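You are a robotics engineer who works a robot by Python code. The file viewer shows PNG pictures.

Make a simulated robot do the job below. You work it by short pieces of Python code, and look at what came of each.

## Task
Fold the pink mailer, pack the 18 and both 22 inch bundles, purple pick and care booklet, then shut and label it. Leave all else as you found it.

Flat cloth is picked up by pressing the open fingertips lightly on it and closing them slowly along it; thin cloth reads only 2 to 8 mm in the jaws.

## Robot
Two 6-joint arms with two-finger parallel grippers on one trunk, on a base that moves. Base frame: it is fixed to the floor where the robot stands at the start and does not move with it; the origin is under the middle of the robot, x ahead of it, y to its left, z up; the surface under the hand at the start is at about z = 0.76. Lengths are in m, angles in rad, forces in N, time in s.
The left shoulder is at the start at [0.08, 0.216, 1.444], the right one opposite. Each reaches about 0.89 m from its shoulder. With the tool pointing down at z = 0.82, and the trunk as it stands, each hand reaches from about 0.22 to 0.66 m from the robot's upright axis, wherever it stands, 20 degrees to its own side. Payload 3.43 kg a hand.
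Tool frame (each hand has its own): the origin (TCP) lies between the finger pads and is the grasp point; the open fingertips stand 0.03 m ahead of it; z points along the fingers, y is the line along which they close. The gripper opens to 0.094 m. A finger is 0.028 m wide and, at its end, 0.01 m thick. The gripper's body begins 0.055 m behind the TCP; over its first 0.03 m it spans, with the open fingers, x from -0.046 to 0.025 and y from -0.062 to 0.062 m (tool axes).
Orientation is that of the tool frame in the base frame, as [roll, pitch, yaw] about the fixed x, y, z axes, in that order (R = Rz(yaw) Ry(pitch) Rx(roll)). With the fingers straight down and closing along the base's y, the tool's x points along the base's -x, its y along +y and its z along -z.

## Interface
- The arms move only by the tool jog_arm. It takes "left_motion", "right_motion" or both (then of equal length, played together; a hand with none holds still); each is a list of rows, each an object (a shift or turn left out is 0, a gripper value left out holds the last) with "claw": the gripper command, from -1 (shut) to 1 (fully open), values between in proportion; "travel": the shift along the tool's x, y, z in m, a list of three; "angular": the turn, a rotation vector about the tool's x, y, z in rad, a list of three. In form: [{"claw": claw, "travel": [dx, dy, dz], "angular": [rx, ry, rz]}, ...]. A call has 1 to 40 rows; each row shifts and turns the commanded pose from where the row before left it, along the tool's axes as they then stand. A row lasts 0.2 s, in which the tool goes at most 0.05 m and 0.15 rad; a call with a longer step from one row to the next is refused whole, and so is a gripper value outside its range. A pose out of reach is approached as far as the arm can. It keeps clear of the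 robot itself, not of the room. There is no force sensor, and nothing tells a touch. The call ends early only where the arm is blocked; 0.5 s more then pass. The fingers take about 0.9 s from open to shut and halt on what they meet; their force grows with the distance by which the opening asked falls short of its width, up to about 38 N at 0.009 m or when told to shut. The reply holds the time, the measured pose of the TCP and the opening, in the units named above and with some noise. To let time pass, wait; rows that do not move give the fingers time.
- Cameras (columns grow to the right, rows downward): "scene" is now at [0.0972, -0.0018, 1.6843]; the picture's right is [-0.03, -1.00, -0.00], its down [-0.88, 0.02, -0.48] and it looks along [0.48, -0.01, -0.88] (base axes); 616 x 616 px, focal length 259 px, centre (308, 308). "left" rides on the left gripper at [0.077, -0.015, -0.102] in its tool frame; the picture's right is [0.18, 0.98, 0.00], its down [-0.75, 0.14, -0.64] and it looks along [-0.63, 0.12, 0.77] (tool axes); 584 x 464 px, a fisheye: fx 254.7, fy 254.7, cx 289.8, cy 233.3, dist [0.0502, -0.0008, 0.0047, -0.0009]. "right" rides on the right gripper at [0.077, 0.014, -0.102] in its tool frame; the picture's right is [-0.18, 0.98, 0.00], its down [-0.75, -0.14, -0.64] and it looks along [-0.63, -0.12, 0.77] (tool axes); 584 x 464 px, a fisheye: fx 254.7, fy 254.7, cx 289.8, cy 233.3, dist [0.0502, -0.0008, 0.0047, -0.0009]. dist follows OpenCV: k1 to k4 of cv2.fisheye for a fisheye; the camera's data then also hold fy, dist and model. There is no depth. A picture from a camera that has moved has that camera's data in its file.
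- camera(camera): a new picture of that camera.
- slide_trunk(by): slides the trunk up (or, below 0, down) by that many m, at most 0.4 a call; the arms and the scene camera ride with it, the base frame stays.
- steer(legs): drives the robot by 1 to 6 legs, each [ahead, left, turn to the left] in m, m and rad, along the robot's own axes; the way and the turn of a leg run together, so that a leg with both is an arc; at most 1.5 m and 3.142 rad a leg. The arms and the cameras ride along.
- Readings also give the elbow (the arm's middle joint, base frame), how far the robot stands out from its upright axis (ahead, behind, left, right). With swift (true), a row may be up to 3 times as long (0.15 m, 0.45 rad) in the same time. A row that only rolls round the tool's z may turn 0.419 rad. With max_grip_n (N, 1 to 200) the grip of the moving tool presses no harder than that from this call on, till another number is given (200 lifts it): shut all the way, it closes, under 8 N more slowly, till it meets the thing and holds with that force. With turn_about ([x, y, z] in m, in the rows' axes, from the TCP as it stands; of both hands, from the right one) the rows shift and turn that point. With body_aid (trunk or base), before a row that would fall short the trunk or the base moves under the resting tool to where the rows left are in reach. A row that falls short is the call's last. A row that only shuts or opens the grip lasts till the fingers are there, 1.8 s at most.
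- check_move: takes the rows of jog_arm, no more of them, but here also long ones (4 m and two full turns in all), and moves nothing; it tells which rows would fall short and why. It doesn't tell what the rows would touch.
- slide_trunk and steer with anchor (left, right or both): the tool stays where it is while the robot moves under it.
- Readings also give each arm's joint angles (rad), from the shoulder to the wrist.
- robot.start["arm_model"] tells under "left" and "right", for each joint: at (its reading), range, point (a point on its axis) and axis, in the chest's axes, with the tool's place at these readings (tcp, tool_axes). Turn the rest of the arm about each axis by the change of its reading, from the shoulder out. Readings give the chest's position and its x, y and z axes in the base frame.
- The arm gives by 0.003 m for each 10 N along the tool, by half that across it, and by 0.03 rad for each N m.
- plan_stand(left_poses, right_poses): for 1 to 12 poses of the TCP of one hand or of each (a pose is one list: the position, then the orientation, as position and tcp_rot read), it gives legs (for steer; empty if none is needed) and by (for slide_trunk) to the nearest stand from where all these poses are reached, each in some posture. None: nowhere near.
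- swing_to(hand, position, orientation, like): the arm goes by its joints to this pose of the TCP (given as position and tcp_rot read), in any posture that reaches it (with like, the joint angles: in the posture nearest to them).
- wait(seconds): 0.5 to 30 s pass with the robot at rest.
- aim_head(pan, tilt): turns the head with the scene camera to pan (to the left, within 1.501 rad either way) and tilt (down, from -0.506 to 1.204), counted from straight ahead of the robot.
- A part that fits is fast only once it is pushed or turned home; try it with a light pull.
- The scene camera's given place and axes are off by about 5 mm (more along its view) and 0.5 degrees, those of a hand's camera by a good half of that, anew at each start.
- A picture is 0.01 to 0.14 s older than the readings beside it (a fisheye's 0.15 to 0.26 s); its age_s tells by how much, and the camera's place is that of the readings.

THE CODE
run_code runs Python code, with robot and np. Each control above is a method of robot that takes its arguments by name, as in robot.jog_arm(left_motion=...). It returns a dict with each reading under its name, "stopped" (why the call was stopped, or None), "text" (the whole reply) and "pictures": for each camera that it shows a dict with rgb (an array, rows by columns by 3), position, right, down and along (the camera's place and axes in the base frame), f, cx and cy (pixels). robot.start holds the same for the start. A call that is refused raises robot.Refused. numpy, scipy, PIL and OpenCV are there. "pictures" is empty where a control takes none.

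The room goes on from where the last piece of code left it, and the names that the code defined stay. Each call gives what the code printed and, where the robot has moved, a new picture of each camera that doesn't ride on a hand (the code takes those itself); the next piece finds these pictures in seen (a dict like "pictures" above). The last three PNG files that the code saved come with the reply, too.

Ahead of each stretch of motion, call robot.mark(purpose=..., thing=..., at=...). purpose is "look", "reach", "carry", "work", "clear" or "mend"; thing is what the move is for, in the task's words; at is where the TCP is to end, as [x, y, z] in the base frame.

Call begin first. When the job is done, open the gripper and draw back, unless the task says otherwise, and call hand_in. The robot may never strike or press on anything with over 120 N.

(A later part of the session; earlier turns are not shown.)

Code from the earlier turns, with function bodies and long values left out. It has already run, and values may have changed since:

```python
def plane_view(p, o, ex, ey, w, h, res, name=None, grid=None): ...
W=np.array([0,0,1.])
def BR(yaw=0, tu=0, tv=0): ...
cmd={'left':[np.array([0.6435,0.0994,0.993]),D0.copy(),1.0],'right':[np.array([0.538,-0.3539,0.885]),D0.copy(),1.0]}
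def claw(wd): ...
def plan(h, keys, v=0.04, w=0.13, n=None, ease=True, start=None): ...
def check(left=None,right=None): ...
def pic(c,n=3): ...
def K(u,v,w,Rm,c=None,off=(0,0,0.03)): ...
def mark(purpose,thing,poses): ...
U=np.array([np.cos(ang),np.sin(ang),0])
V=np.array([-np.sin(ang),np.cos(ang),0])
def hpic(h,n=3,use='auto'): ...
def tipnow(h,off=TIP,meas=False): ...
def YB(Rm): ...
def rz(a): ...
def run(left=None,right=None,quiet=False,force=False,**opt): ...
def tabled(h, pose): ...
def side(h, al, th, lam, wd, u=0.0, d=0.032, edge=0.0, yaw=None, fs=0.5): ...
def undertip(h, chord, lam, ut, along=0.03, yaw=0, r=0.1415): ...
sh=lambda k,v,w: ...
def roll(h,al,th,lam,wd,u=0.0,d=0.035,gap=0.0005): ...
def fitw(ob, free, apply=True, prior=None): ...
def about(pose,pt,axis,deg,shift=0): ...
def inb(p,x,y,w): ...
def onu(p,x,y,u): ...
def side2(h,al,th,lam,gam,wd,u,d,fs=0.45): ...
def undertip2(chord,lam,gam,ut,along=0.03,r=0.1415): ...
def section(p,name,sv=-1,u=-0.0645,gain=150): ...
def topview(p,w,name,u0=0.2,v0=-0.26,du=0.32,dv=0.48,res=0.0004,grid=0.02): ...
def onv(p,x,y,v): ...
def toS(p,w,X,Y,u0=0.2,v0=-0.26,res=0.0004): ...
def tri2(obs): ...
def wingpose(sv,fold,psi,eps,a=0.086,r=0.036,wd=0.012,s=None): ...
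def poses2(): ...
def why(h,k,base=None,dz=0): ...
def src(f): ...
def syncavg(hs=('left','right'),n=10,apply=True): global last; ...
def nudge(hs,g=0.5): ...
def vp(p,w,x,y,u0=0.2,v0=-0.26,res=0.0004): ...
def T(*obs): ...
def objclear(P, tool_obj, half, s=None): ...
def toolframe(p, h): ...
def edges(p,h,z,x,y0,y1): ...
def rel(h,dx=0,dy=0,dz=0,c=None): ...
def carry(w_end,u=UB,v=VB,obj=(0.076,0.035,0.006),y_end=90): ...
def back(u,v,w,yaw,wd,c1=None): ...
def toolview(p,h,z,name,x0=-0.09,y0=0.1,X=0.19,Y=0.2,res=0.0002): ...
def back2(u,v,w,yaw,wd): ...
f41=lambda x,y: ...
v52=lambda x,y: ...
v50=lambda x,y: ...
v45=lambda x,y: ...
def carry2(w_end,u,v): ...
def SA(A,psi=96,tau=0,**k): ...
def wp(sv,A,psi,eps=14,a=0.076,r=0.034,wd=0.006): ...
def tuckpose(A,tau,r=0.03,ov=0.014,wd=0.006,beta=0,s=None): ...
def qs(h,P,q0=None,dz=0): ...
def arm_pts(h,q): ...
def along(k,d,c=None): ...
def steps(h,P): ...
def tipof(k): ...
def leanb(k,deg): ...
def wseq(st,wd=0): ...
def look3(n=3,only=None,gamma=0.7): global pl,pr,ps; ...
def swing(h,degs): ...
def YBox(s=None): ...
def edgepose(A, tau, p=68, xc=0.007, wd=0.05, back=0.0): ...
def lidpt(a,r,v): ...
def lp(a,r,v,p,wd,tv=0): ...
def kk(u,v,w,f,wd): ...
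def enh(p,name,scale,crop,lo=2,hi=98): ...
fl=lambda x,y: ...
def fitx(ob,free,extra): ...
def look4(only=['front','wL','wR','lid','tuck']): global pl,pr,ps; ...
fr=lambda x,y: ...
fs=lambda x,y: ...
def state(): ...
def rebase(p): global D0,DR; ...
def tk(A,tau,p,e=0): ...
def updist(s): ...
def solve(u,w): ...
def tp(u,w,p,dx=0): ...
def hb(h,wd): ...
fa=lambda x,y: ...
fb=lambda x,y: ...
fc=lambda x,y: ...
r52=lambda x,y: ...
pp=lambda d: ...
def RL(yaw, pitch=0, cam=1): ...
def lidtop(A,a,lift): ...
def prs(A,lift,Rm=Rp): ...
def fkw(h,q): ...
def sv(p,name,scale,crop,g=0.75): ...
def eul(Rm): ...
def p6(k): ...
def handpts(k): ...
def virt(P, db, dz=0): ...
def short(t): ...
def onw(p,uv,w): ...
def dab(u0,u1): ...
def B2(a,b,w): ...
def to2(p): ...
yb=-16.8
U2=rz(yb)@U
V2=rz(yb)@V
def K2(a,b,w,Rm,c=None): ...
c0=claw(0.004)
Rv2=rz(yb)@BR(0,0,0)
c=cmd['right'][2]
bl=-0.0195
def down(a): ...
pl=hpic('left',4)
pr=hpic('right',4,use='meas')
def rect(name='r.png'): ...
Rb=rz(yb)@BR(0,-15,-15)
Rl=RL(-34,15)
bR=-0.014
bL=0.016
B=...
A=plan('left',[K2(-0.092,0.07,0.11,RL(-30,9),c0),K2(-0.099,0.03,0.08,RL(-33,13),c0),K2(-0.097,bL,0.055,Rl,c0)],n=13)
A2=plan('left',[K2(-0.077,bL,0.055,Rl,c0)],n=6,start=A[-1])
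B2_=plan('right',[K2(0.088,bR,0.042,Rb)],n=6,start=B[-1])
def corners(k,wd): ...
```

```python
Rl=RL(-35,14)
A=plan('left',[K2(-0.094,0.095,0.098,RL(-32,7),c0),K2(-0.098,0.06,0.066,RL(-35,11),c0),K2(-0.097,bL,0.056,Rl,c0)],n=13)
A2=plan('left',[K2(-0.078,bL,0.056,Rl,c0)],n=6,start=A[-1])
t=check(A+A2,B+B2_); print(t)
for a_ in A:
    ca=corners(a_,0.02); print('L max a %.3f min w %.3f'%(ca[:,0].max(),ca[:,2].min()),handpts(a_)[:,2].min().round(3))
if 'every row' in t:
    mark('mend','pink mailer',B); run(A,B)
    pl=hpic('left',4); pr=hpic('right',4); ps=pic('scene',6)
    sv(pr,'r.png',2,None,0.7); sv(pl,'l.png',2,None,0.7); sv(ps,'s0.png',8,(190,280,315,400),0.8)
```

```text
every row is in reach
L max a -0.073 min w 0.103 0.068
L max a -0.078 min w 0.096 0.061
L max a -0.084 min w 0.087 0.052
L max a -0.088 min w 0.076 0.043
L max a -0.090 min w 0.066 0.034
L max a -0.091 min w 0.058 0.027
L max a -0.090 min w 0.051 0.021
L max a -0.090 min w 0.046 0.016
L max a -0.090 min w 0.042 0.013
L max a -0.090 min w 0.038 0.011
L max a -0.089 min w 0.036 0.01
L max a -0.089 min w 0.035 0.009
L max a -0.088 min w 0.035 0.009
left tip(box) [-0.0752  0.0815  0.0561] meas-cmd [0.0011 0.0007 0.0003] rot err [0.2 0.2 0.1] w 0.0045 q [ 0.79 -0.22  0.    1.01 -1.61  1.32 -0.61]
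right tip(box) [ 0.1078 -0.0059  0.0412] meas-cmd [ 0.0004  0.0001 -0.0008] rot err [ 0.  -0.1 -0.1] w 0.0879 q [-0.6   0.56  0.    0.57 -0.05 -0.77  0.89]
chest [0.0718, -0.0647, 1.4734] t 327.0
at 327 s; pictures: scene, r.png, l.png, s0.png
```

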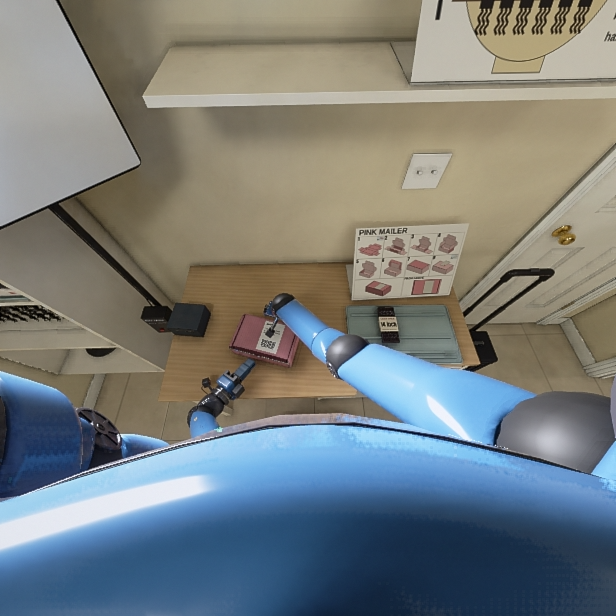

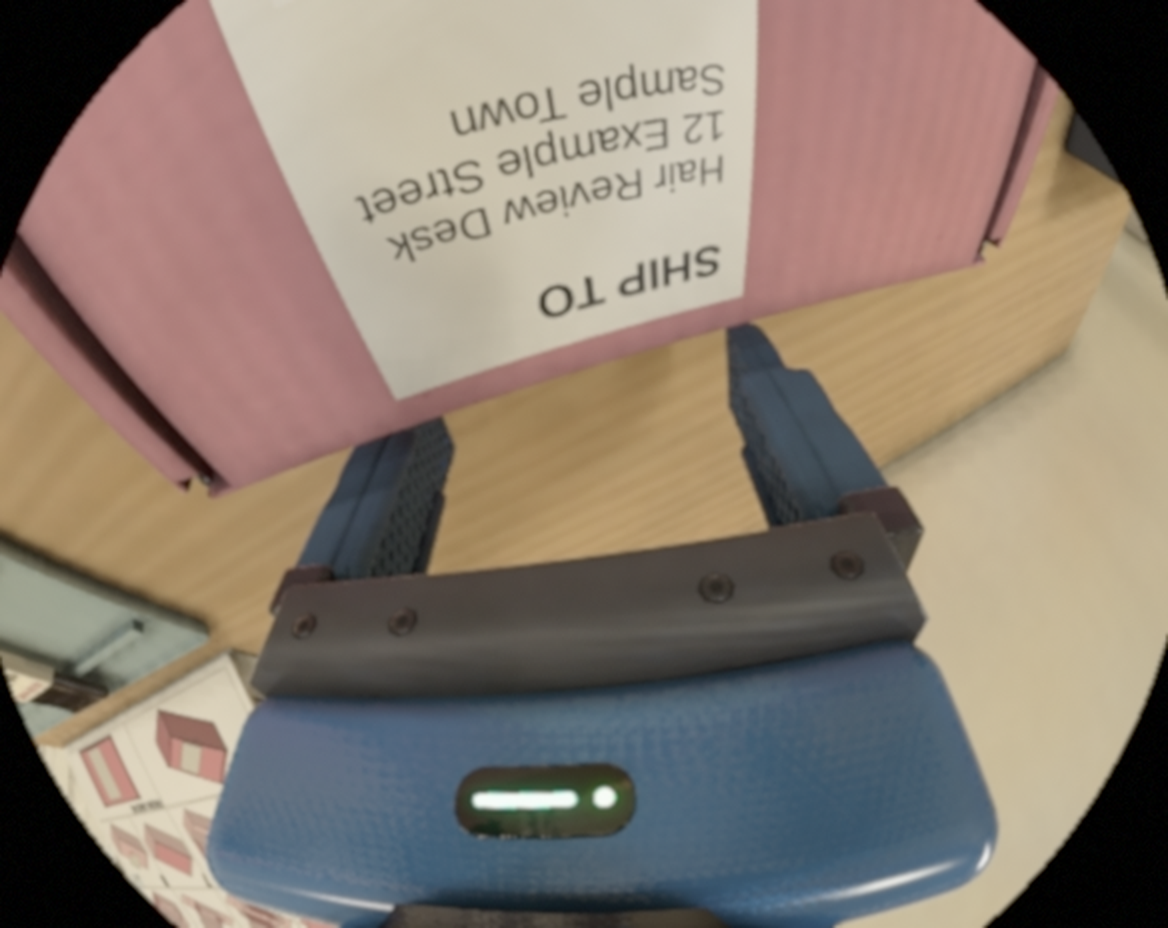

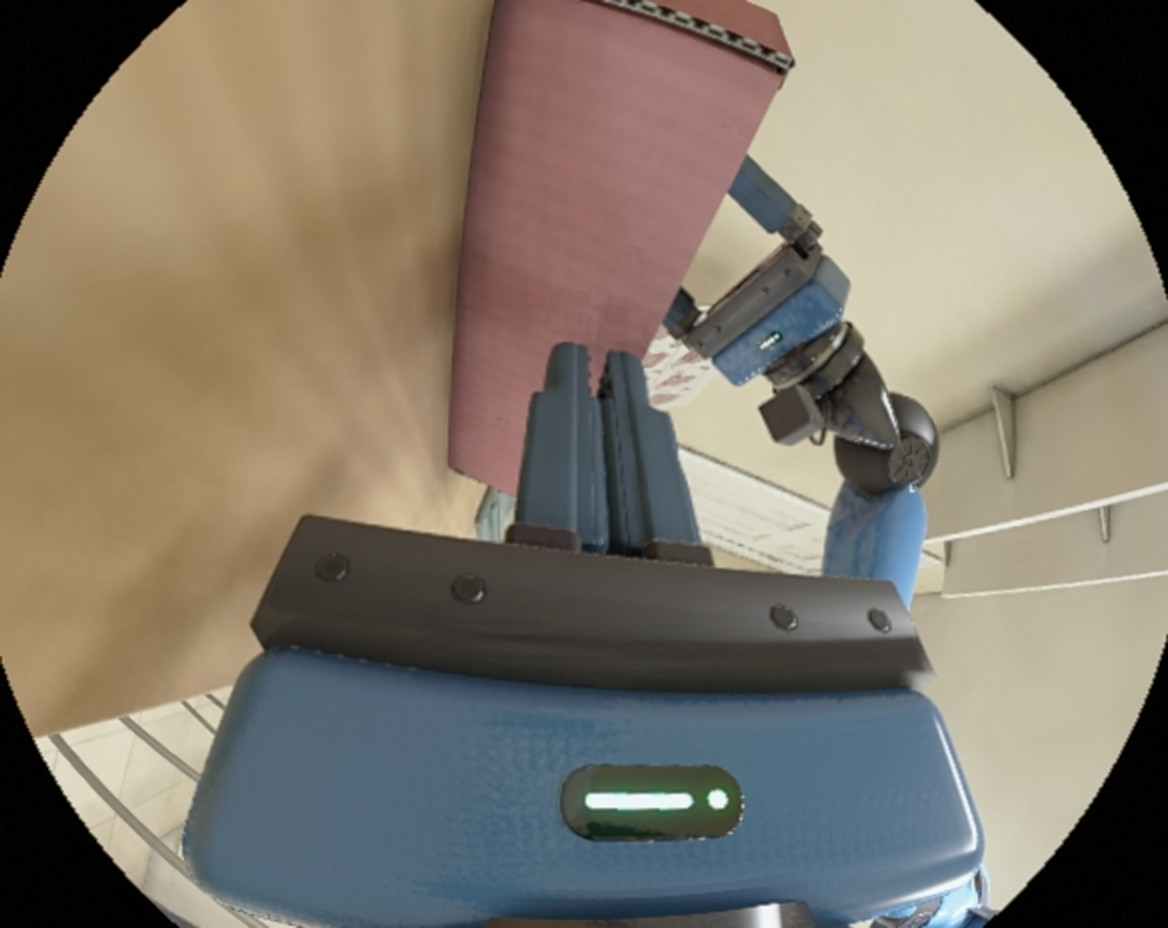

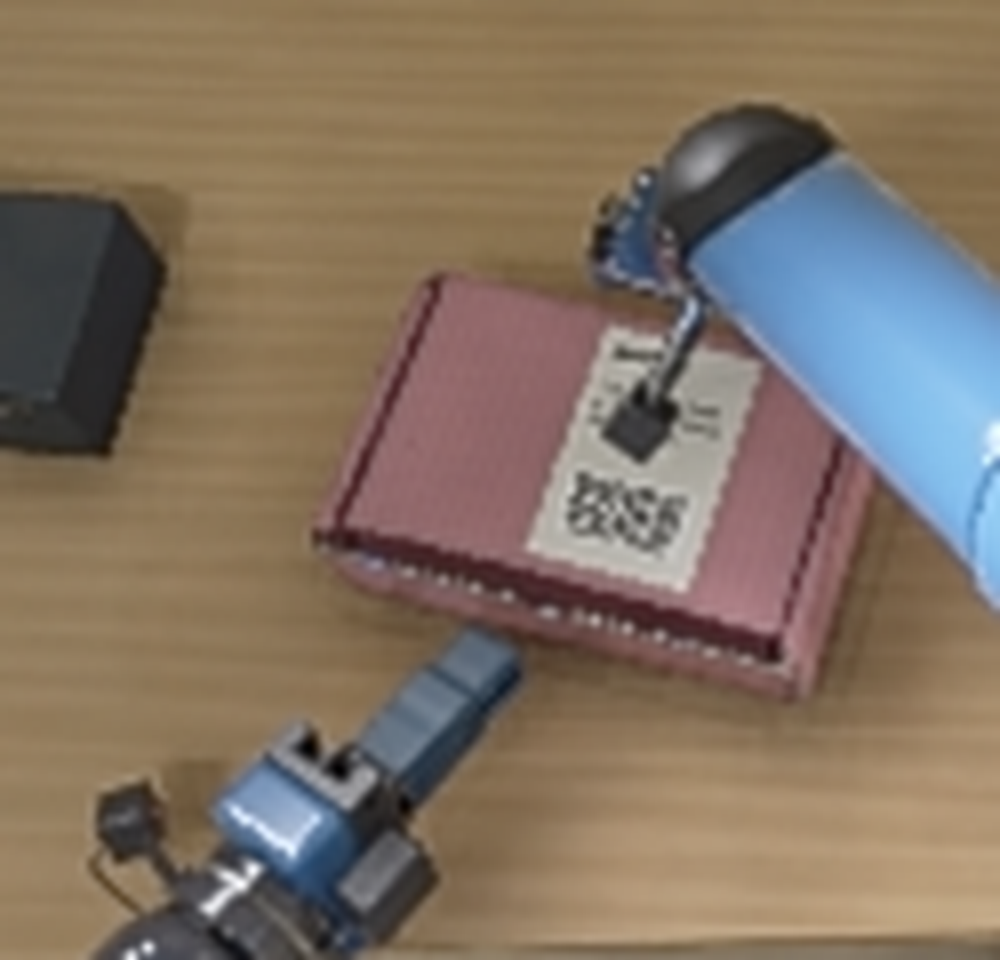

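```python
A2=plan('left',[K2(-0.078,bL,0.056,Rl,c0)],n=7); B2_=plan('right',[K2(0.091,bR,0.042,Rb)],n=7)
mark('mend','pink mailer',A2); run(A2,B2_)
def defl():
    for h in ('left','right'): print(h,'tip',np.round(to2(tipnow(h,meas=True)),4),'cmd',np.round(to2(tipnow(h)),4))
defl()
pl=hpic('left',4,use='meas'); pr=hpic('right',4,use='meas'); ps=pic('scene',6)
rect(); sv(pl,'l.png',4,(200,0,440,260),0.7); sv(ps,'s0.png',11,(220,300,310,385),0.8)
```

```text
left tip(box) [-0.0594  0.0744  0.0549] meas-cmd [-0.0013 -0.0009 -0.001 ] rot err [0.2 0.1 0.1] w 0.0046 q [ 0.7  -0.2   0.    1.   -1.54  1.25 -0.61]
right tip(box) [ 0.0971 -0.0031  0.0407] meas-cmd [ 0.002  -0.0008 -0.0013] rot err [ 0.  -0.2 -0.2] w 0.0879 q [-0.62  0.52  0.    0.66 -0.06 -0.81  0.92]
chest [0.0718, -0.0648, 1.4734] t 328.6
left tip [-0.0795  0.015   0.055 ] cmd [-0.0786  0.0162  0.0561]
right tip [ 0.0931 -0.0143  0.0413] cmd [ 0.0909 -0.0142  0.0426]
at 329 s; pictures: scene, r.png, l.png, s0.png
```

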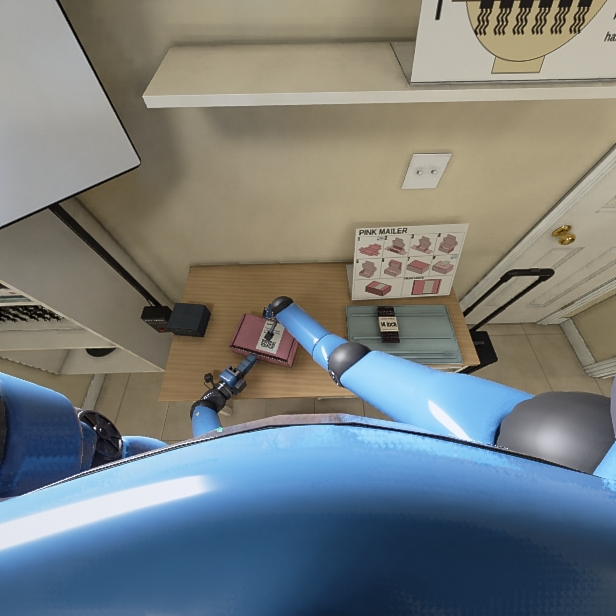

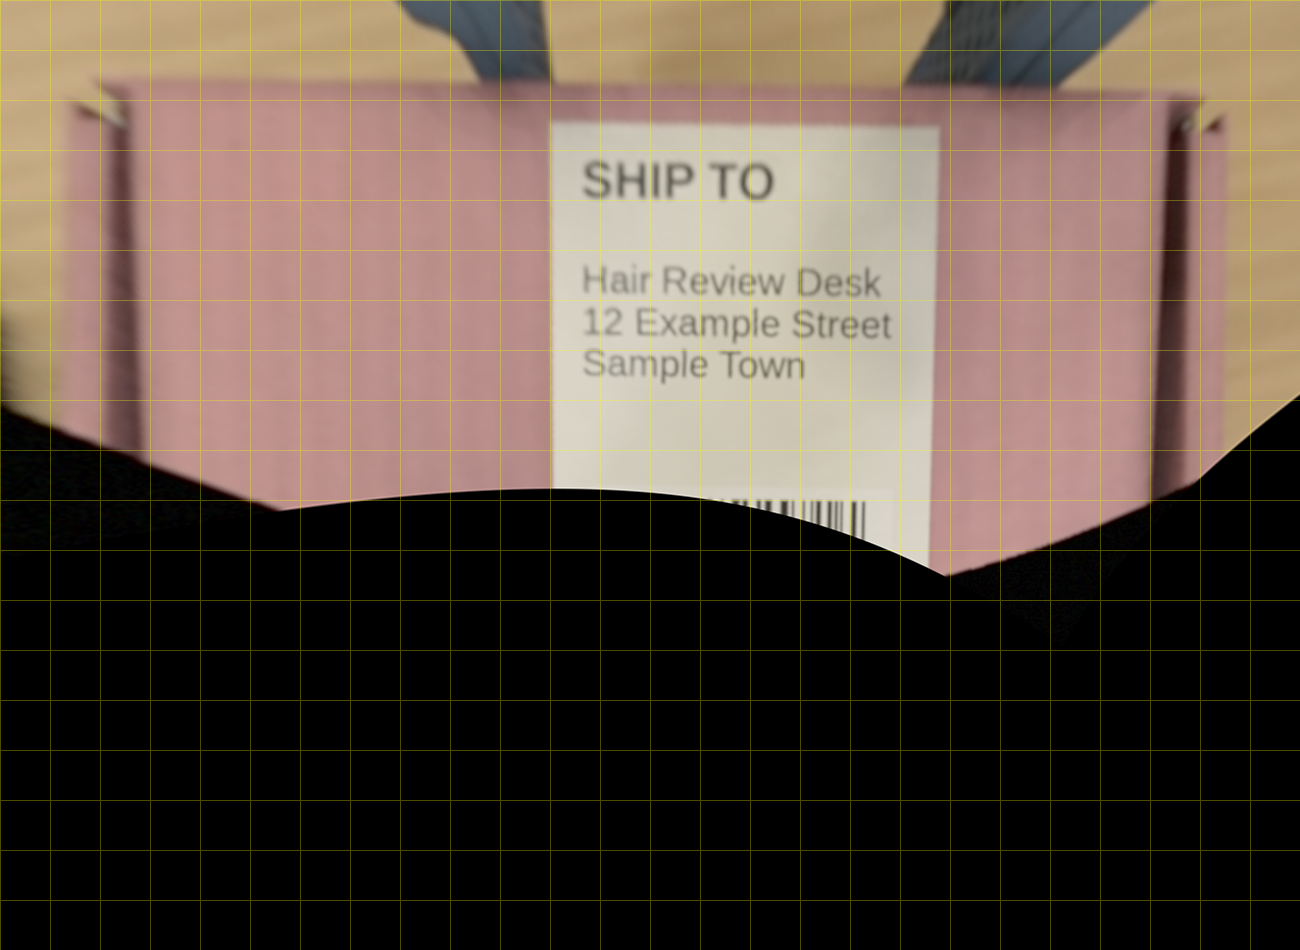

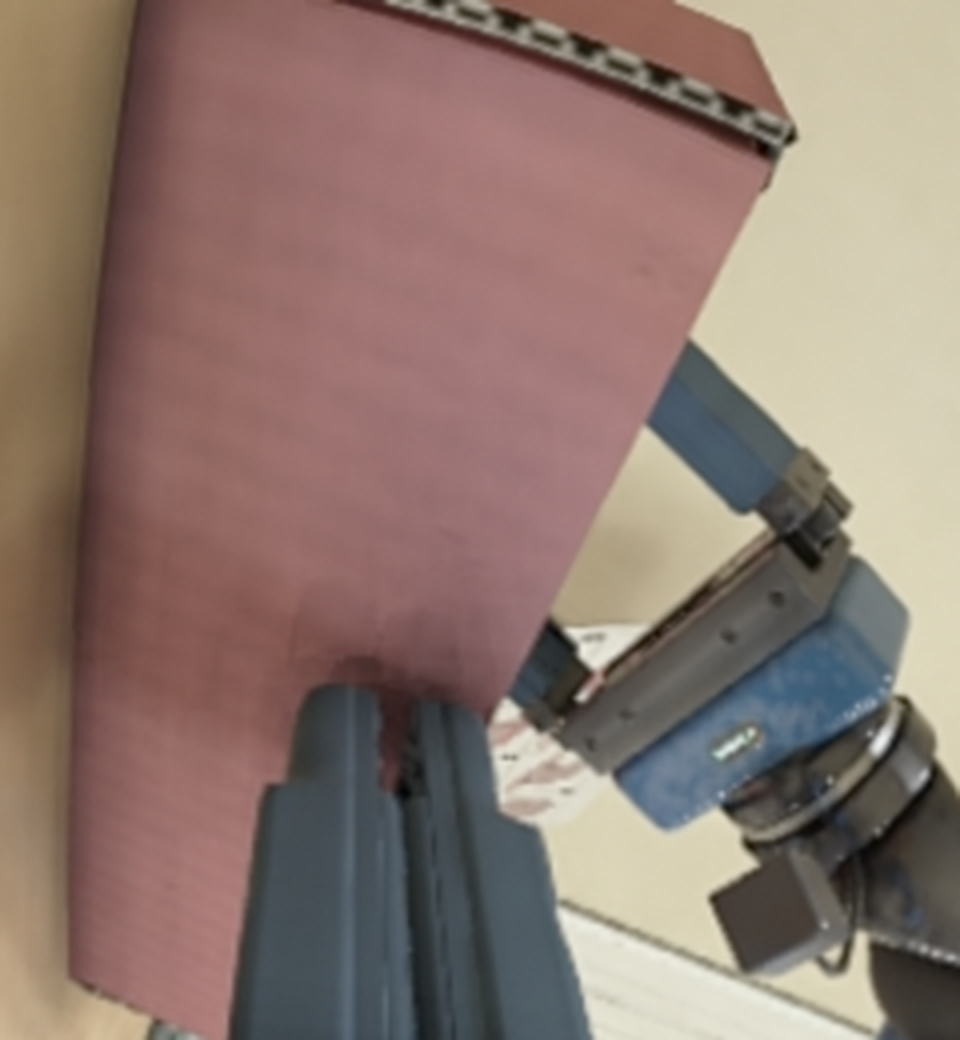

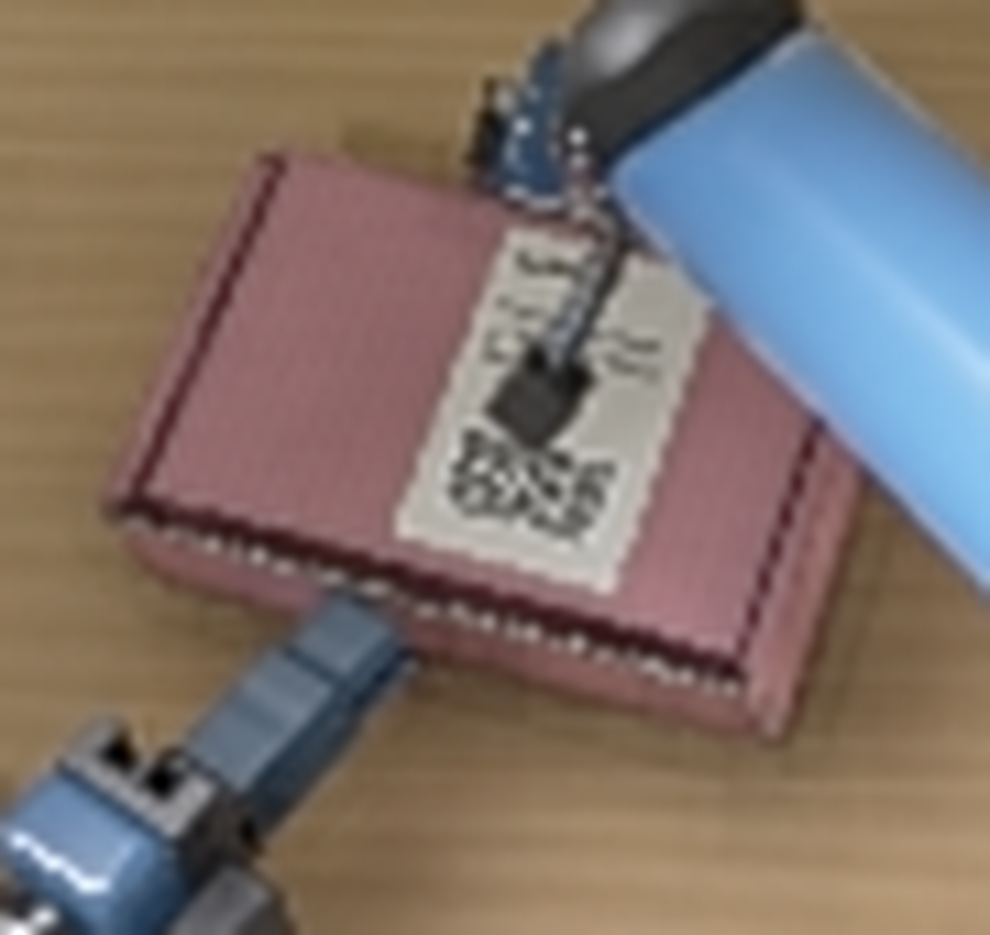

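```python
A2=plan('left',[K2(-0.074,bL,0.056,Rl,c0)],n=4); B2_=plan('right',[K2(0.0845,bR,0.042,Rb)],n=4)
mark('mend','pink mailer',A2); run(A2,B2_); defl()
pl=hpic('left',4,use='meas'); pr=hpic('right',4,use='meas'); ps=pic('scene',6)
rect(); sv(pl,'l.png',4,(200,0,440,260),0.7); sv(ps,'s0.png',11,(220,300,310,385),0.8)
```

```text
left tip(box) [-0.0559  0.0746  0.0551] meas-cmd [-0.0016  0.0004 -0.0008] rot err [0.2 0.1 0. ] w 0.0045 q [ 0.68 -0.19  0.    0.99 -1.53  1.24 -0.61]
right tip(box) [ 0.0933 -0.0027  0.0422] meas-cmd [ 0.0044 -0.0023  0.0001] rot err [ 0.1 -0.3 -0.2] w 0.0878 q [-0.63  0.5   0.    0.7  -0.06 -0.83  0.93]
chest [0.0717, -0.0652, 1.4734] t 329.7
left tip [-0.0762  0.0162  0.0552] cmd [-0.0746  0.0162  0.0561]
right tip [ 0.0894 -0.015   0.0427] cmd [ 0.0844 -0.0142  0.0426]
at 330 s; pictures: scene, r.png, l.png, s0.png
```

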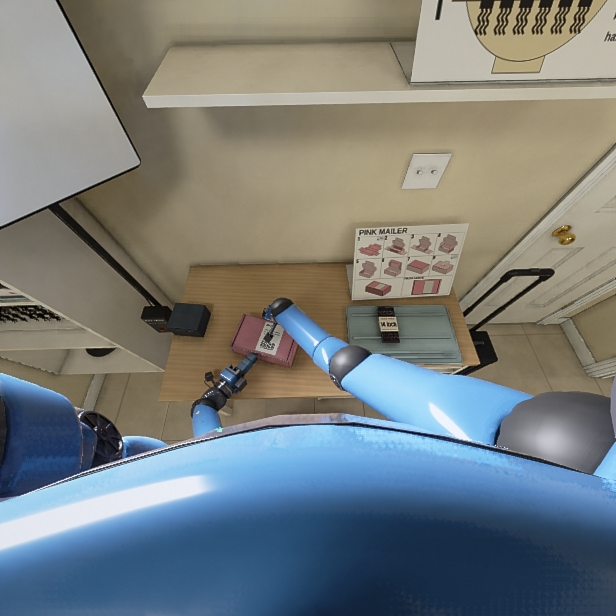

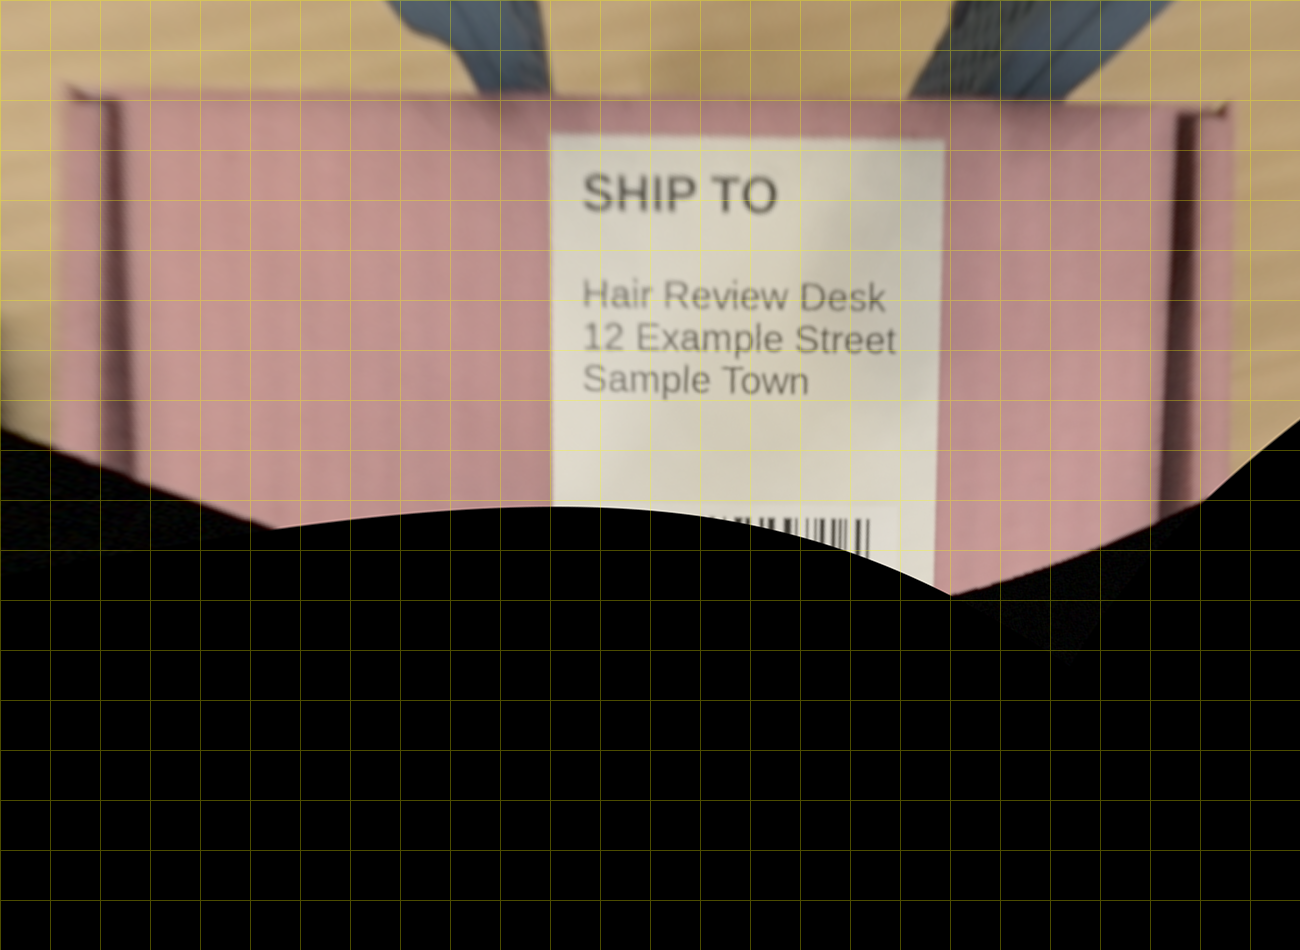

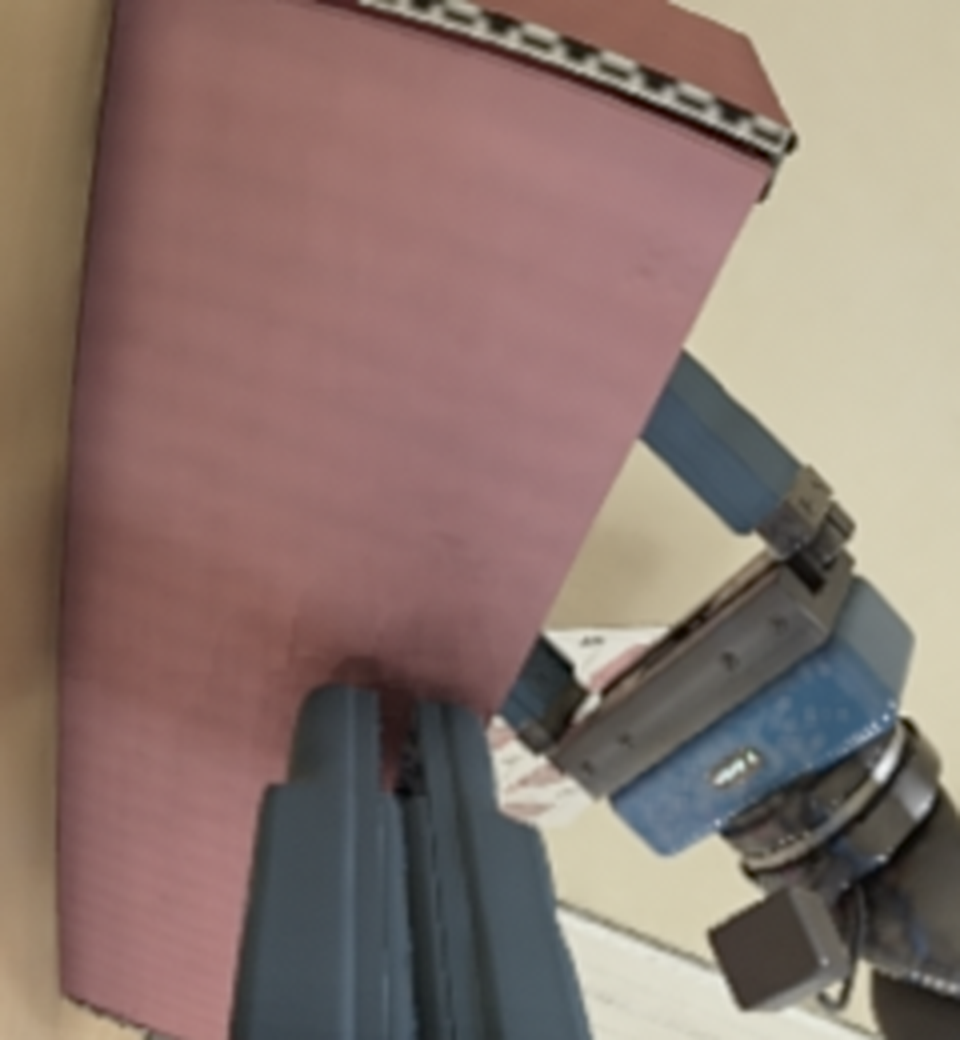

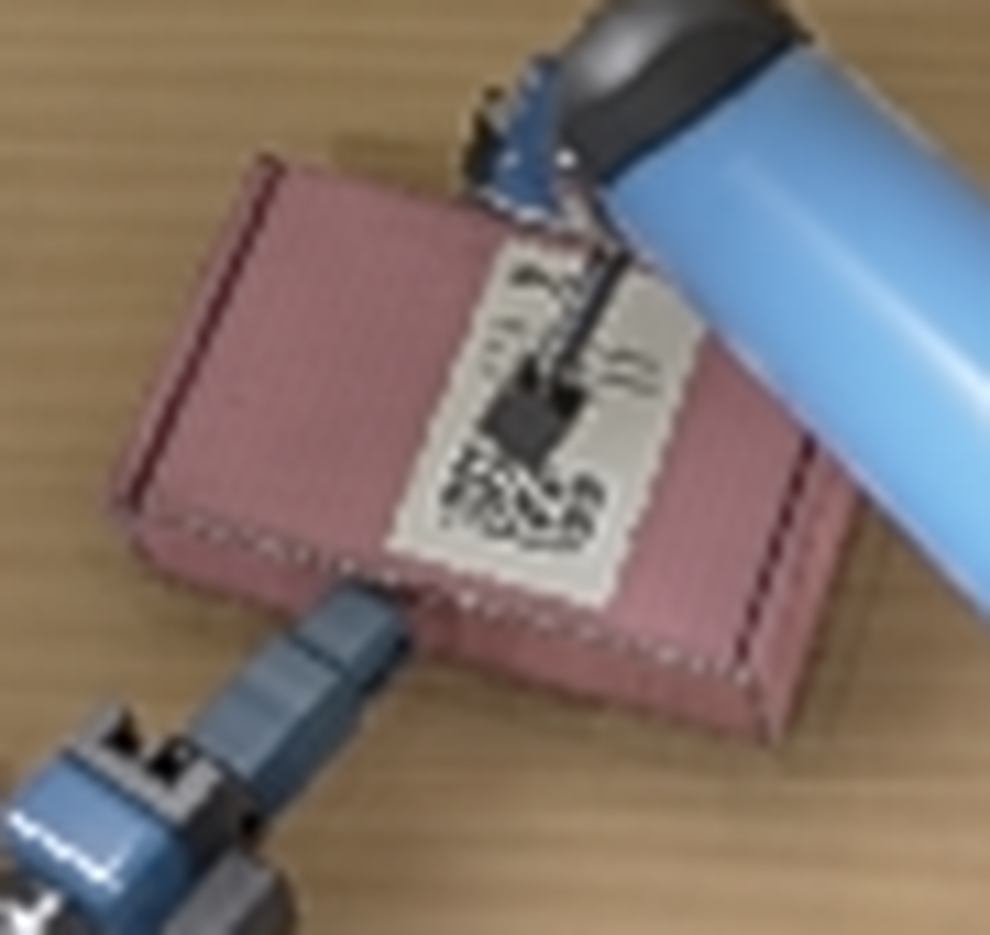

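```python
A3=plan('left',[K2(-0.095,bL,0.056,Rl,c0)],n=5); B3=plan('right',[K2(0.103,bR,0.044,Rb)],n=5)
mark('clear','pink mailer',A3); run(A3,B3); defl()
pl=hpic('left',4); pr=hpic('right',4); ps=pic('scene',8)
rect(); sv(pl,'l.png',4,(200,0,440,260),0.7); sv(ps,'s0.png',11,(220,300,310,385),0.8)
```

```text
left tip(box) [-0.0747  0.0796  0.0551] meas-cmd [-0.0003 -0.0006 -0.0008] rot err [ 0.1  0.1 -0. ] w 0.0045 q [ 0.78 -0.21  0.    1.01 -1.6   1.31 -0.61]
right tip(box) [ 0.1088 -0.0057  0.0424] meas-cmd [ 0.0022  0.     -0.0016] rot err [ 0.1 -0.1 -0.1] w 0.0879 q [-0.61  0.56  0.    0.59 -0.05 -0.78  0.89]
chest [0.0719, -0.0645, 1.4734] t 331.2
left tip [-0.0957  0.0155  0.0552] cmd [-0.0956  0.0162  0.0561]
right tip [ 0.105  -0.0135  0.043 ] cmd [ 0.1029 -0.0142  0.0446]
at 331 s; pictures: scene, r.png, l.png, s0.png
```

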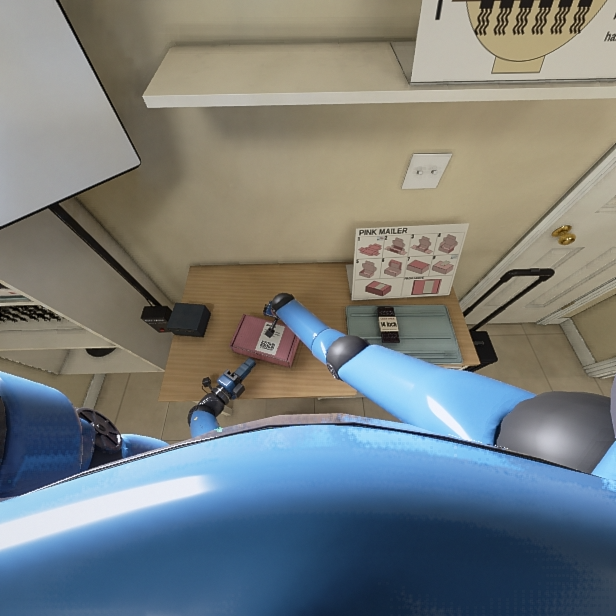

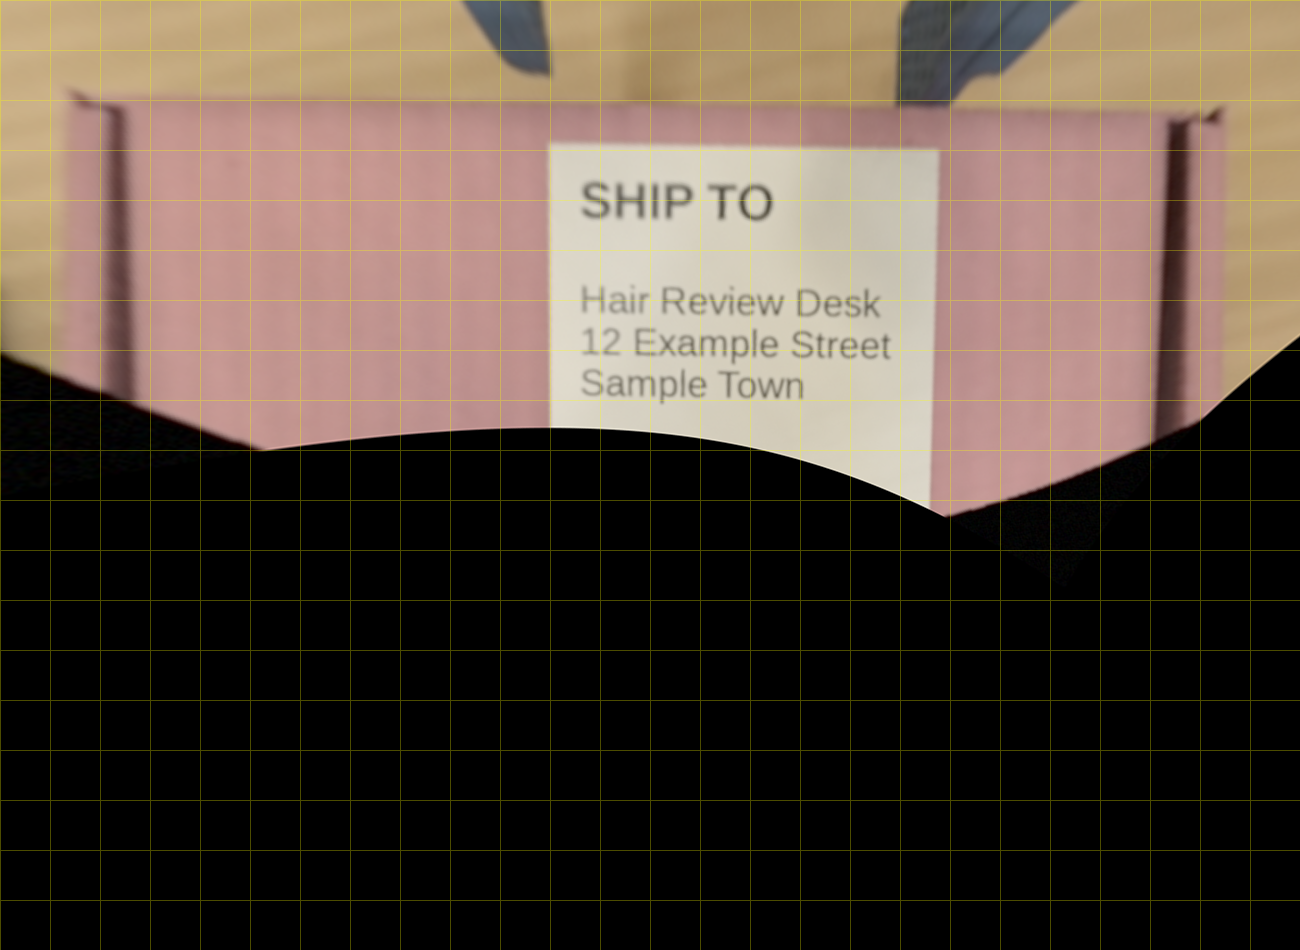

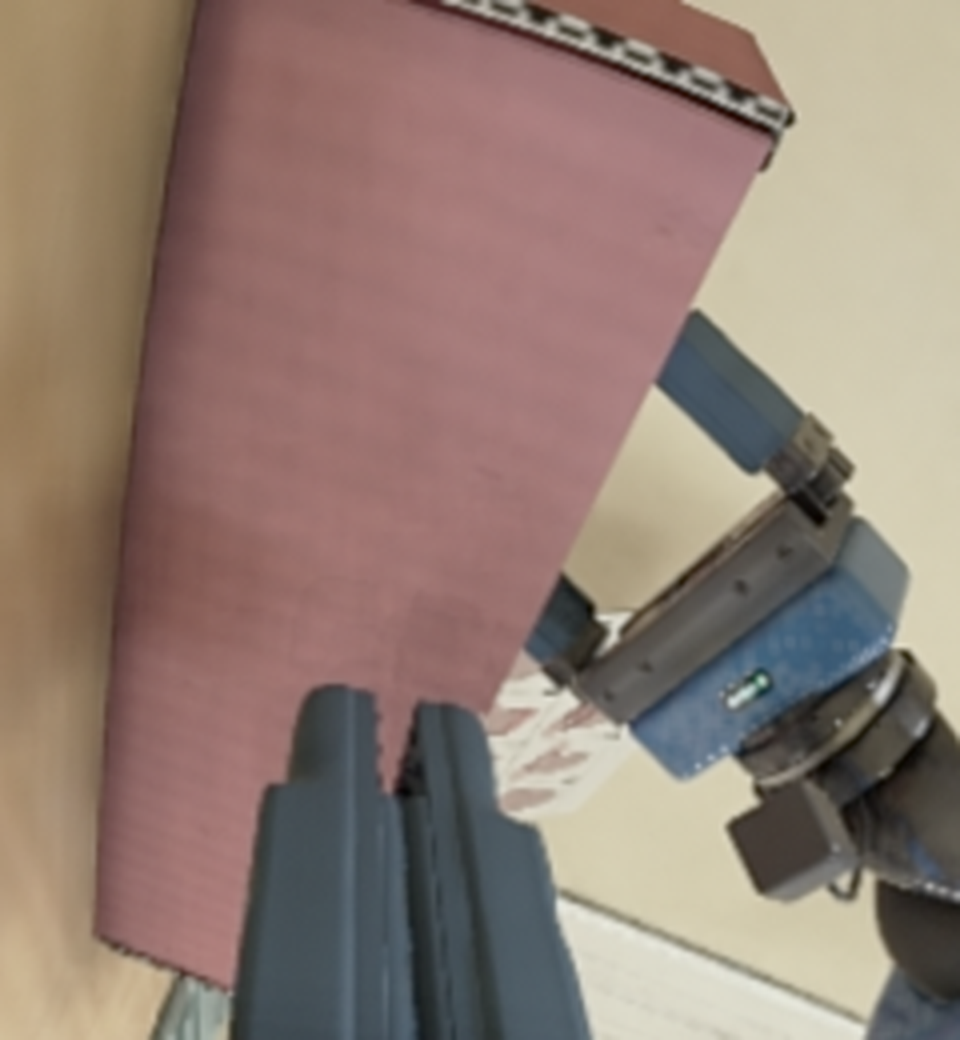

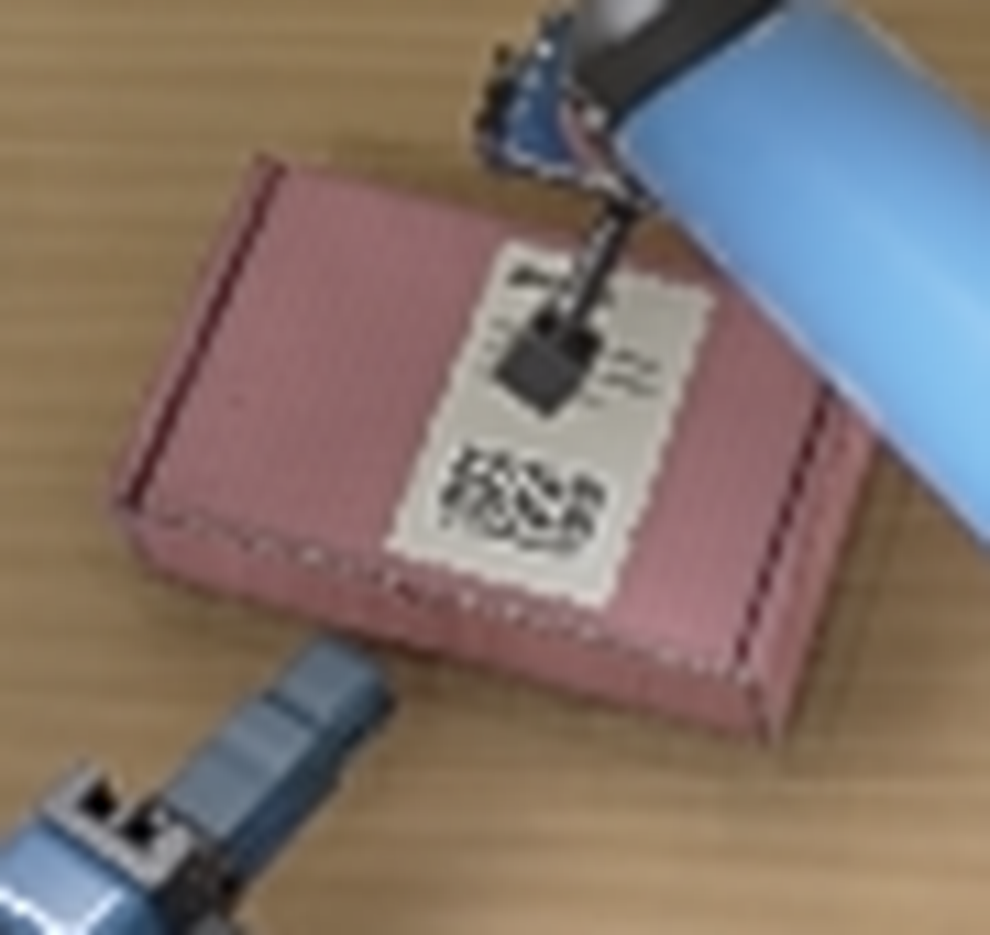

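```python
A=plan('left',[K2(-0.100,0.06,0.066,RL(-35,11),c0),K2(-0.104,0.12,0.10,RL(-36,8),c0),K2(-0.105,0.16,0.135,RL(-38,8),claw(0.03)),K2(-0.105,0.19,0.16,RL(-40,8),claw(0.088))],n=12)
B=plan('right',[K2(0.105,bR,0.085,Rb),K2(0.098,-0.035,0.135,Rb),K(0.05,-0.09,0.18,rz(-12)@BR(0,-8,-12)),K(0.03,-0.14,0.195,rz(-8)@BR(0,-5,-12))],n=12)
t=check(A,B); print(t,steps('left',A),steps('right',B))
okk=True
for a_,b_ in zip(A,B):
    ca=corners(a_,(a_[2]+1)*0.047+0.012); cb=corners(b_,(b_[2]+1)*0.047)
    def dbox(c): return np.linalg.norm(np.maximum(np.abs(c-[0,0,0.034])-[0.072,0.118,0.034],0),axis=1).min()
    print('L %.3f R %.3f'%(dbox(ca),dbox(cb)), handpts(a_)[:,2].min().round(3)); okk&=min(dbox(ca),dbox(cb))>0.009
if 'every row' in t and okk:
    mark('clear','pink mailer',B); run(A,B)
    pl=hpic('left',4); pr=hpic('right',4); ps=pic('scene',8)
    rect(); sv(pl,'l.png',2,None,0.7); sv(ps,'s0.png',3.2,(120,200,510,430),0.85)
```

```text
Traceback (most recent call last):
  File "code239", line 1, in <module>
    A=plan('left',[K2(-0.100,0.06,0.066,RL(-35,11),c0),K2(-0.104,0.12,0.10,RL(-36,8),c0),K2(-0.105,0.16,0.135,RL(-38,8),claw(0.03)),K2(-0.105,0.19,0.16,RL(-40,8),claw(0.088))],n=12)
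                                        ~~^^^^^^^^
  File "code198", line 5, in RL
    return B3@Rot.from_euler('y',pitch,degrees=True).as_matrix()@np.stack([x,np.cross(z,x),z],1)
           ~~^~~~~~~~~~~~~~~~~~~~~~~~~~~~~~~~~~~~~~~~~~~~~~~~~~~
ValueError: setting an array element with a sequence. The requested array has an inhomogeneous shape after 2 dimensions. The detected shape was (5, 3) + inhomogeneous part.
at 331 s; pictures: none, as the robot has not moved
```

```python
B3=np.stack([U,V,W],1)
assert np.allclose(RL(-35,14),cmd['left'][1],atol=1e-3)
A=plan('left',[K2(-0.100,0.06,0.066,RL(-35,11),c0),K2(-0.104,0.12,0.10,RL(-36,8),c0),K2(-0.105,0.16,0.135,RL(-38,8),claw(0.03)),K2(-0.105,0.19,0.16,RL(-40,8),claw(0.088))],n=12)
B=plan('right',[K2(0.105,bR,0.085,Rb),K2(0.098,-0.035,0.135,Rb),K(0.05,-0.09,0.18,rz(-12)@BR(0,-8,-12)),K(0.03,-0.14,0.195,rz(-8)@BR(0,-5,-12))],n=12)
t=check(A,B); print(t,steps('left',A),steps('right',B))
okk=True
def dbox(c): return np.linalg.norm(np.maximum(np.abs(c-[0,0,0.034])-[0.072,0.118,0.034],0),axis=1).min()
for a_,b_ in zip(A,B):
    ca=corners(a_,(a_[2]+1)*0.047+0.012); cb=corners(b_,(b_[2]+1)*0.047)
    print('L %.3f R %.3f'%(dbox(ca),dbox(cb)), handpts(a_)[:,2].min().round(3)); okk&=min(dbox(ca),dbox(cb))>0.009
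if 'every row' in t and okk:
    mark('clear','pink mailer',B); run(A,B)
    pl=hpic('left',4); pr=hpic('right',4); ps=pic('scene',8)
    rect(); sv(pl,'l.png',2,None,0.7); sv(ps,'s0.png',3.2,(120,200,510,430),0.85)
```

```text
every row is in reach (np.float64(0.02), 0.021) (np.float64(0.023), 0.048)
L 0.017 R 0.015 0.01
L 0.020 R 0.022 0.012
L 0.025 R 0.025 0.016
L 0.028 R 0.038 0.022
L 0.029 R 0.054 0.03
L 0.031 R 0.068 0.04
L 0.041 R 0.080 0.052
L 0.050 R 0.095 0.065
L 0.060 R 0.112 0.078
L 0.069 R 0.130 0.09
L 0.077 R 0.135 0.101
L 0.081 R 0.137 0.105
left tip(box) [-0.0352  0.2486  0.1589] meas-cmd [-0.0015 -0.0011 -0.0009] rot err [ 0.3  0.2 -0. ] w 0.0883 q [ 1.07  0.09  0.    1.04 -1.76  1.7  -0.38]
right tip(box) [ 0.0304 -0.1398  0.1935] meas-cmd [ 0.0004  0.0002 -0.0015] rot err [ 0.  -0.  -0.1] w 0.0879 q [-0.36  0.16  0.    1.72  0.14 -1.7   0.53]
chest [0.0718, -0.0646, 1.4733] t 334.0
at 334 s; pictures: scene, r.png, l.png, s0.png
```

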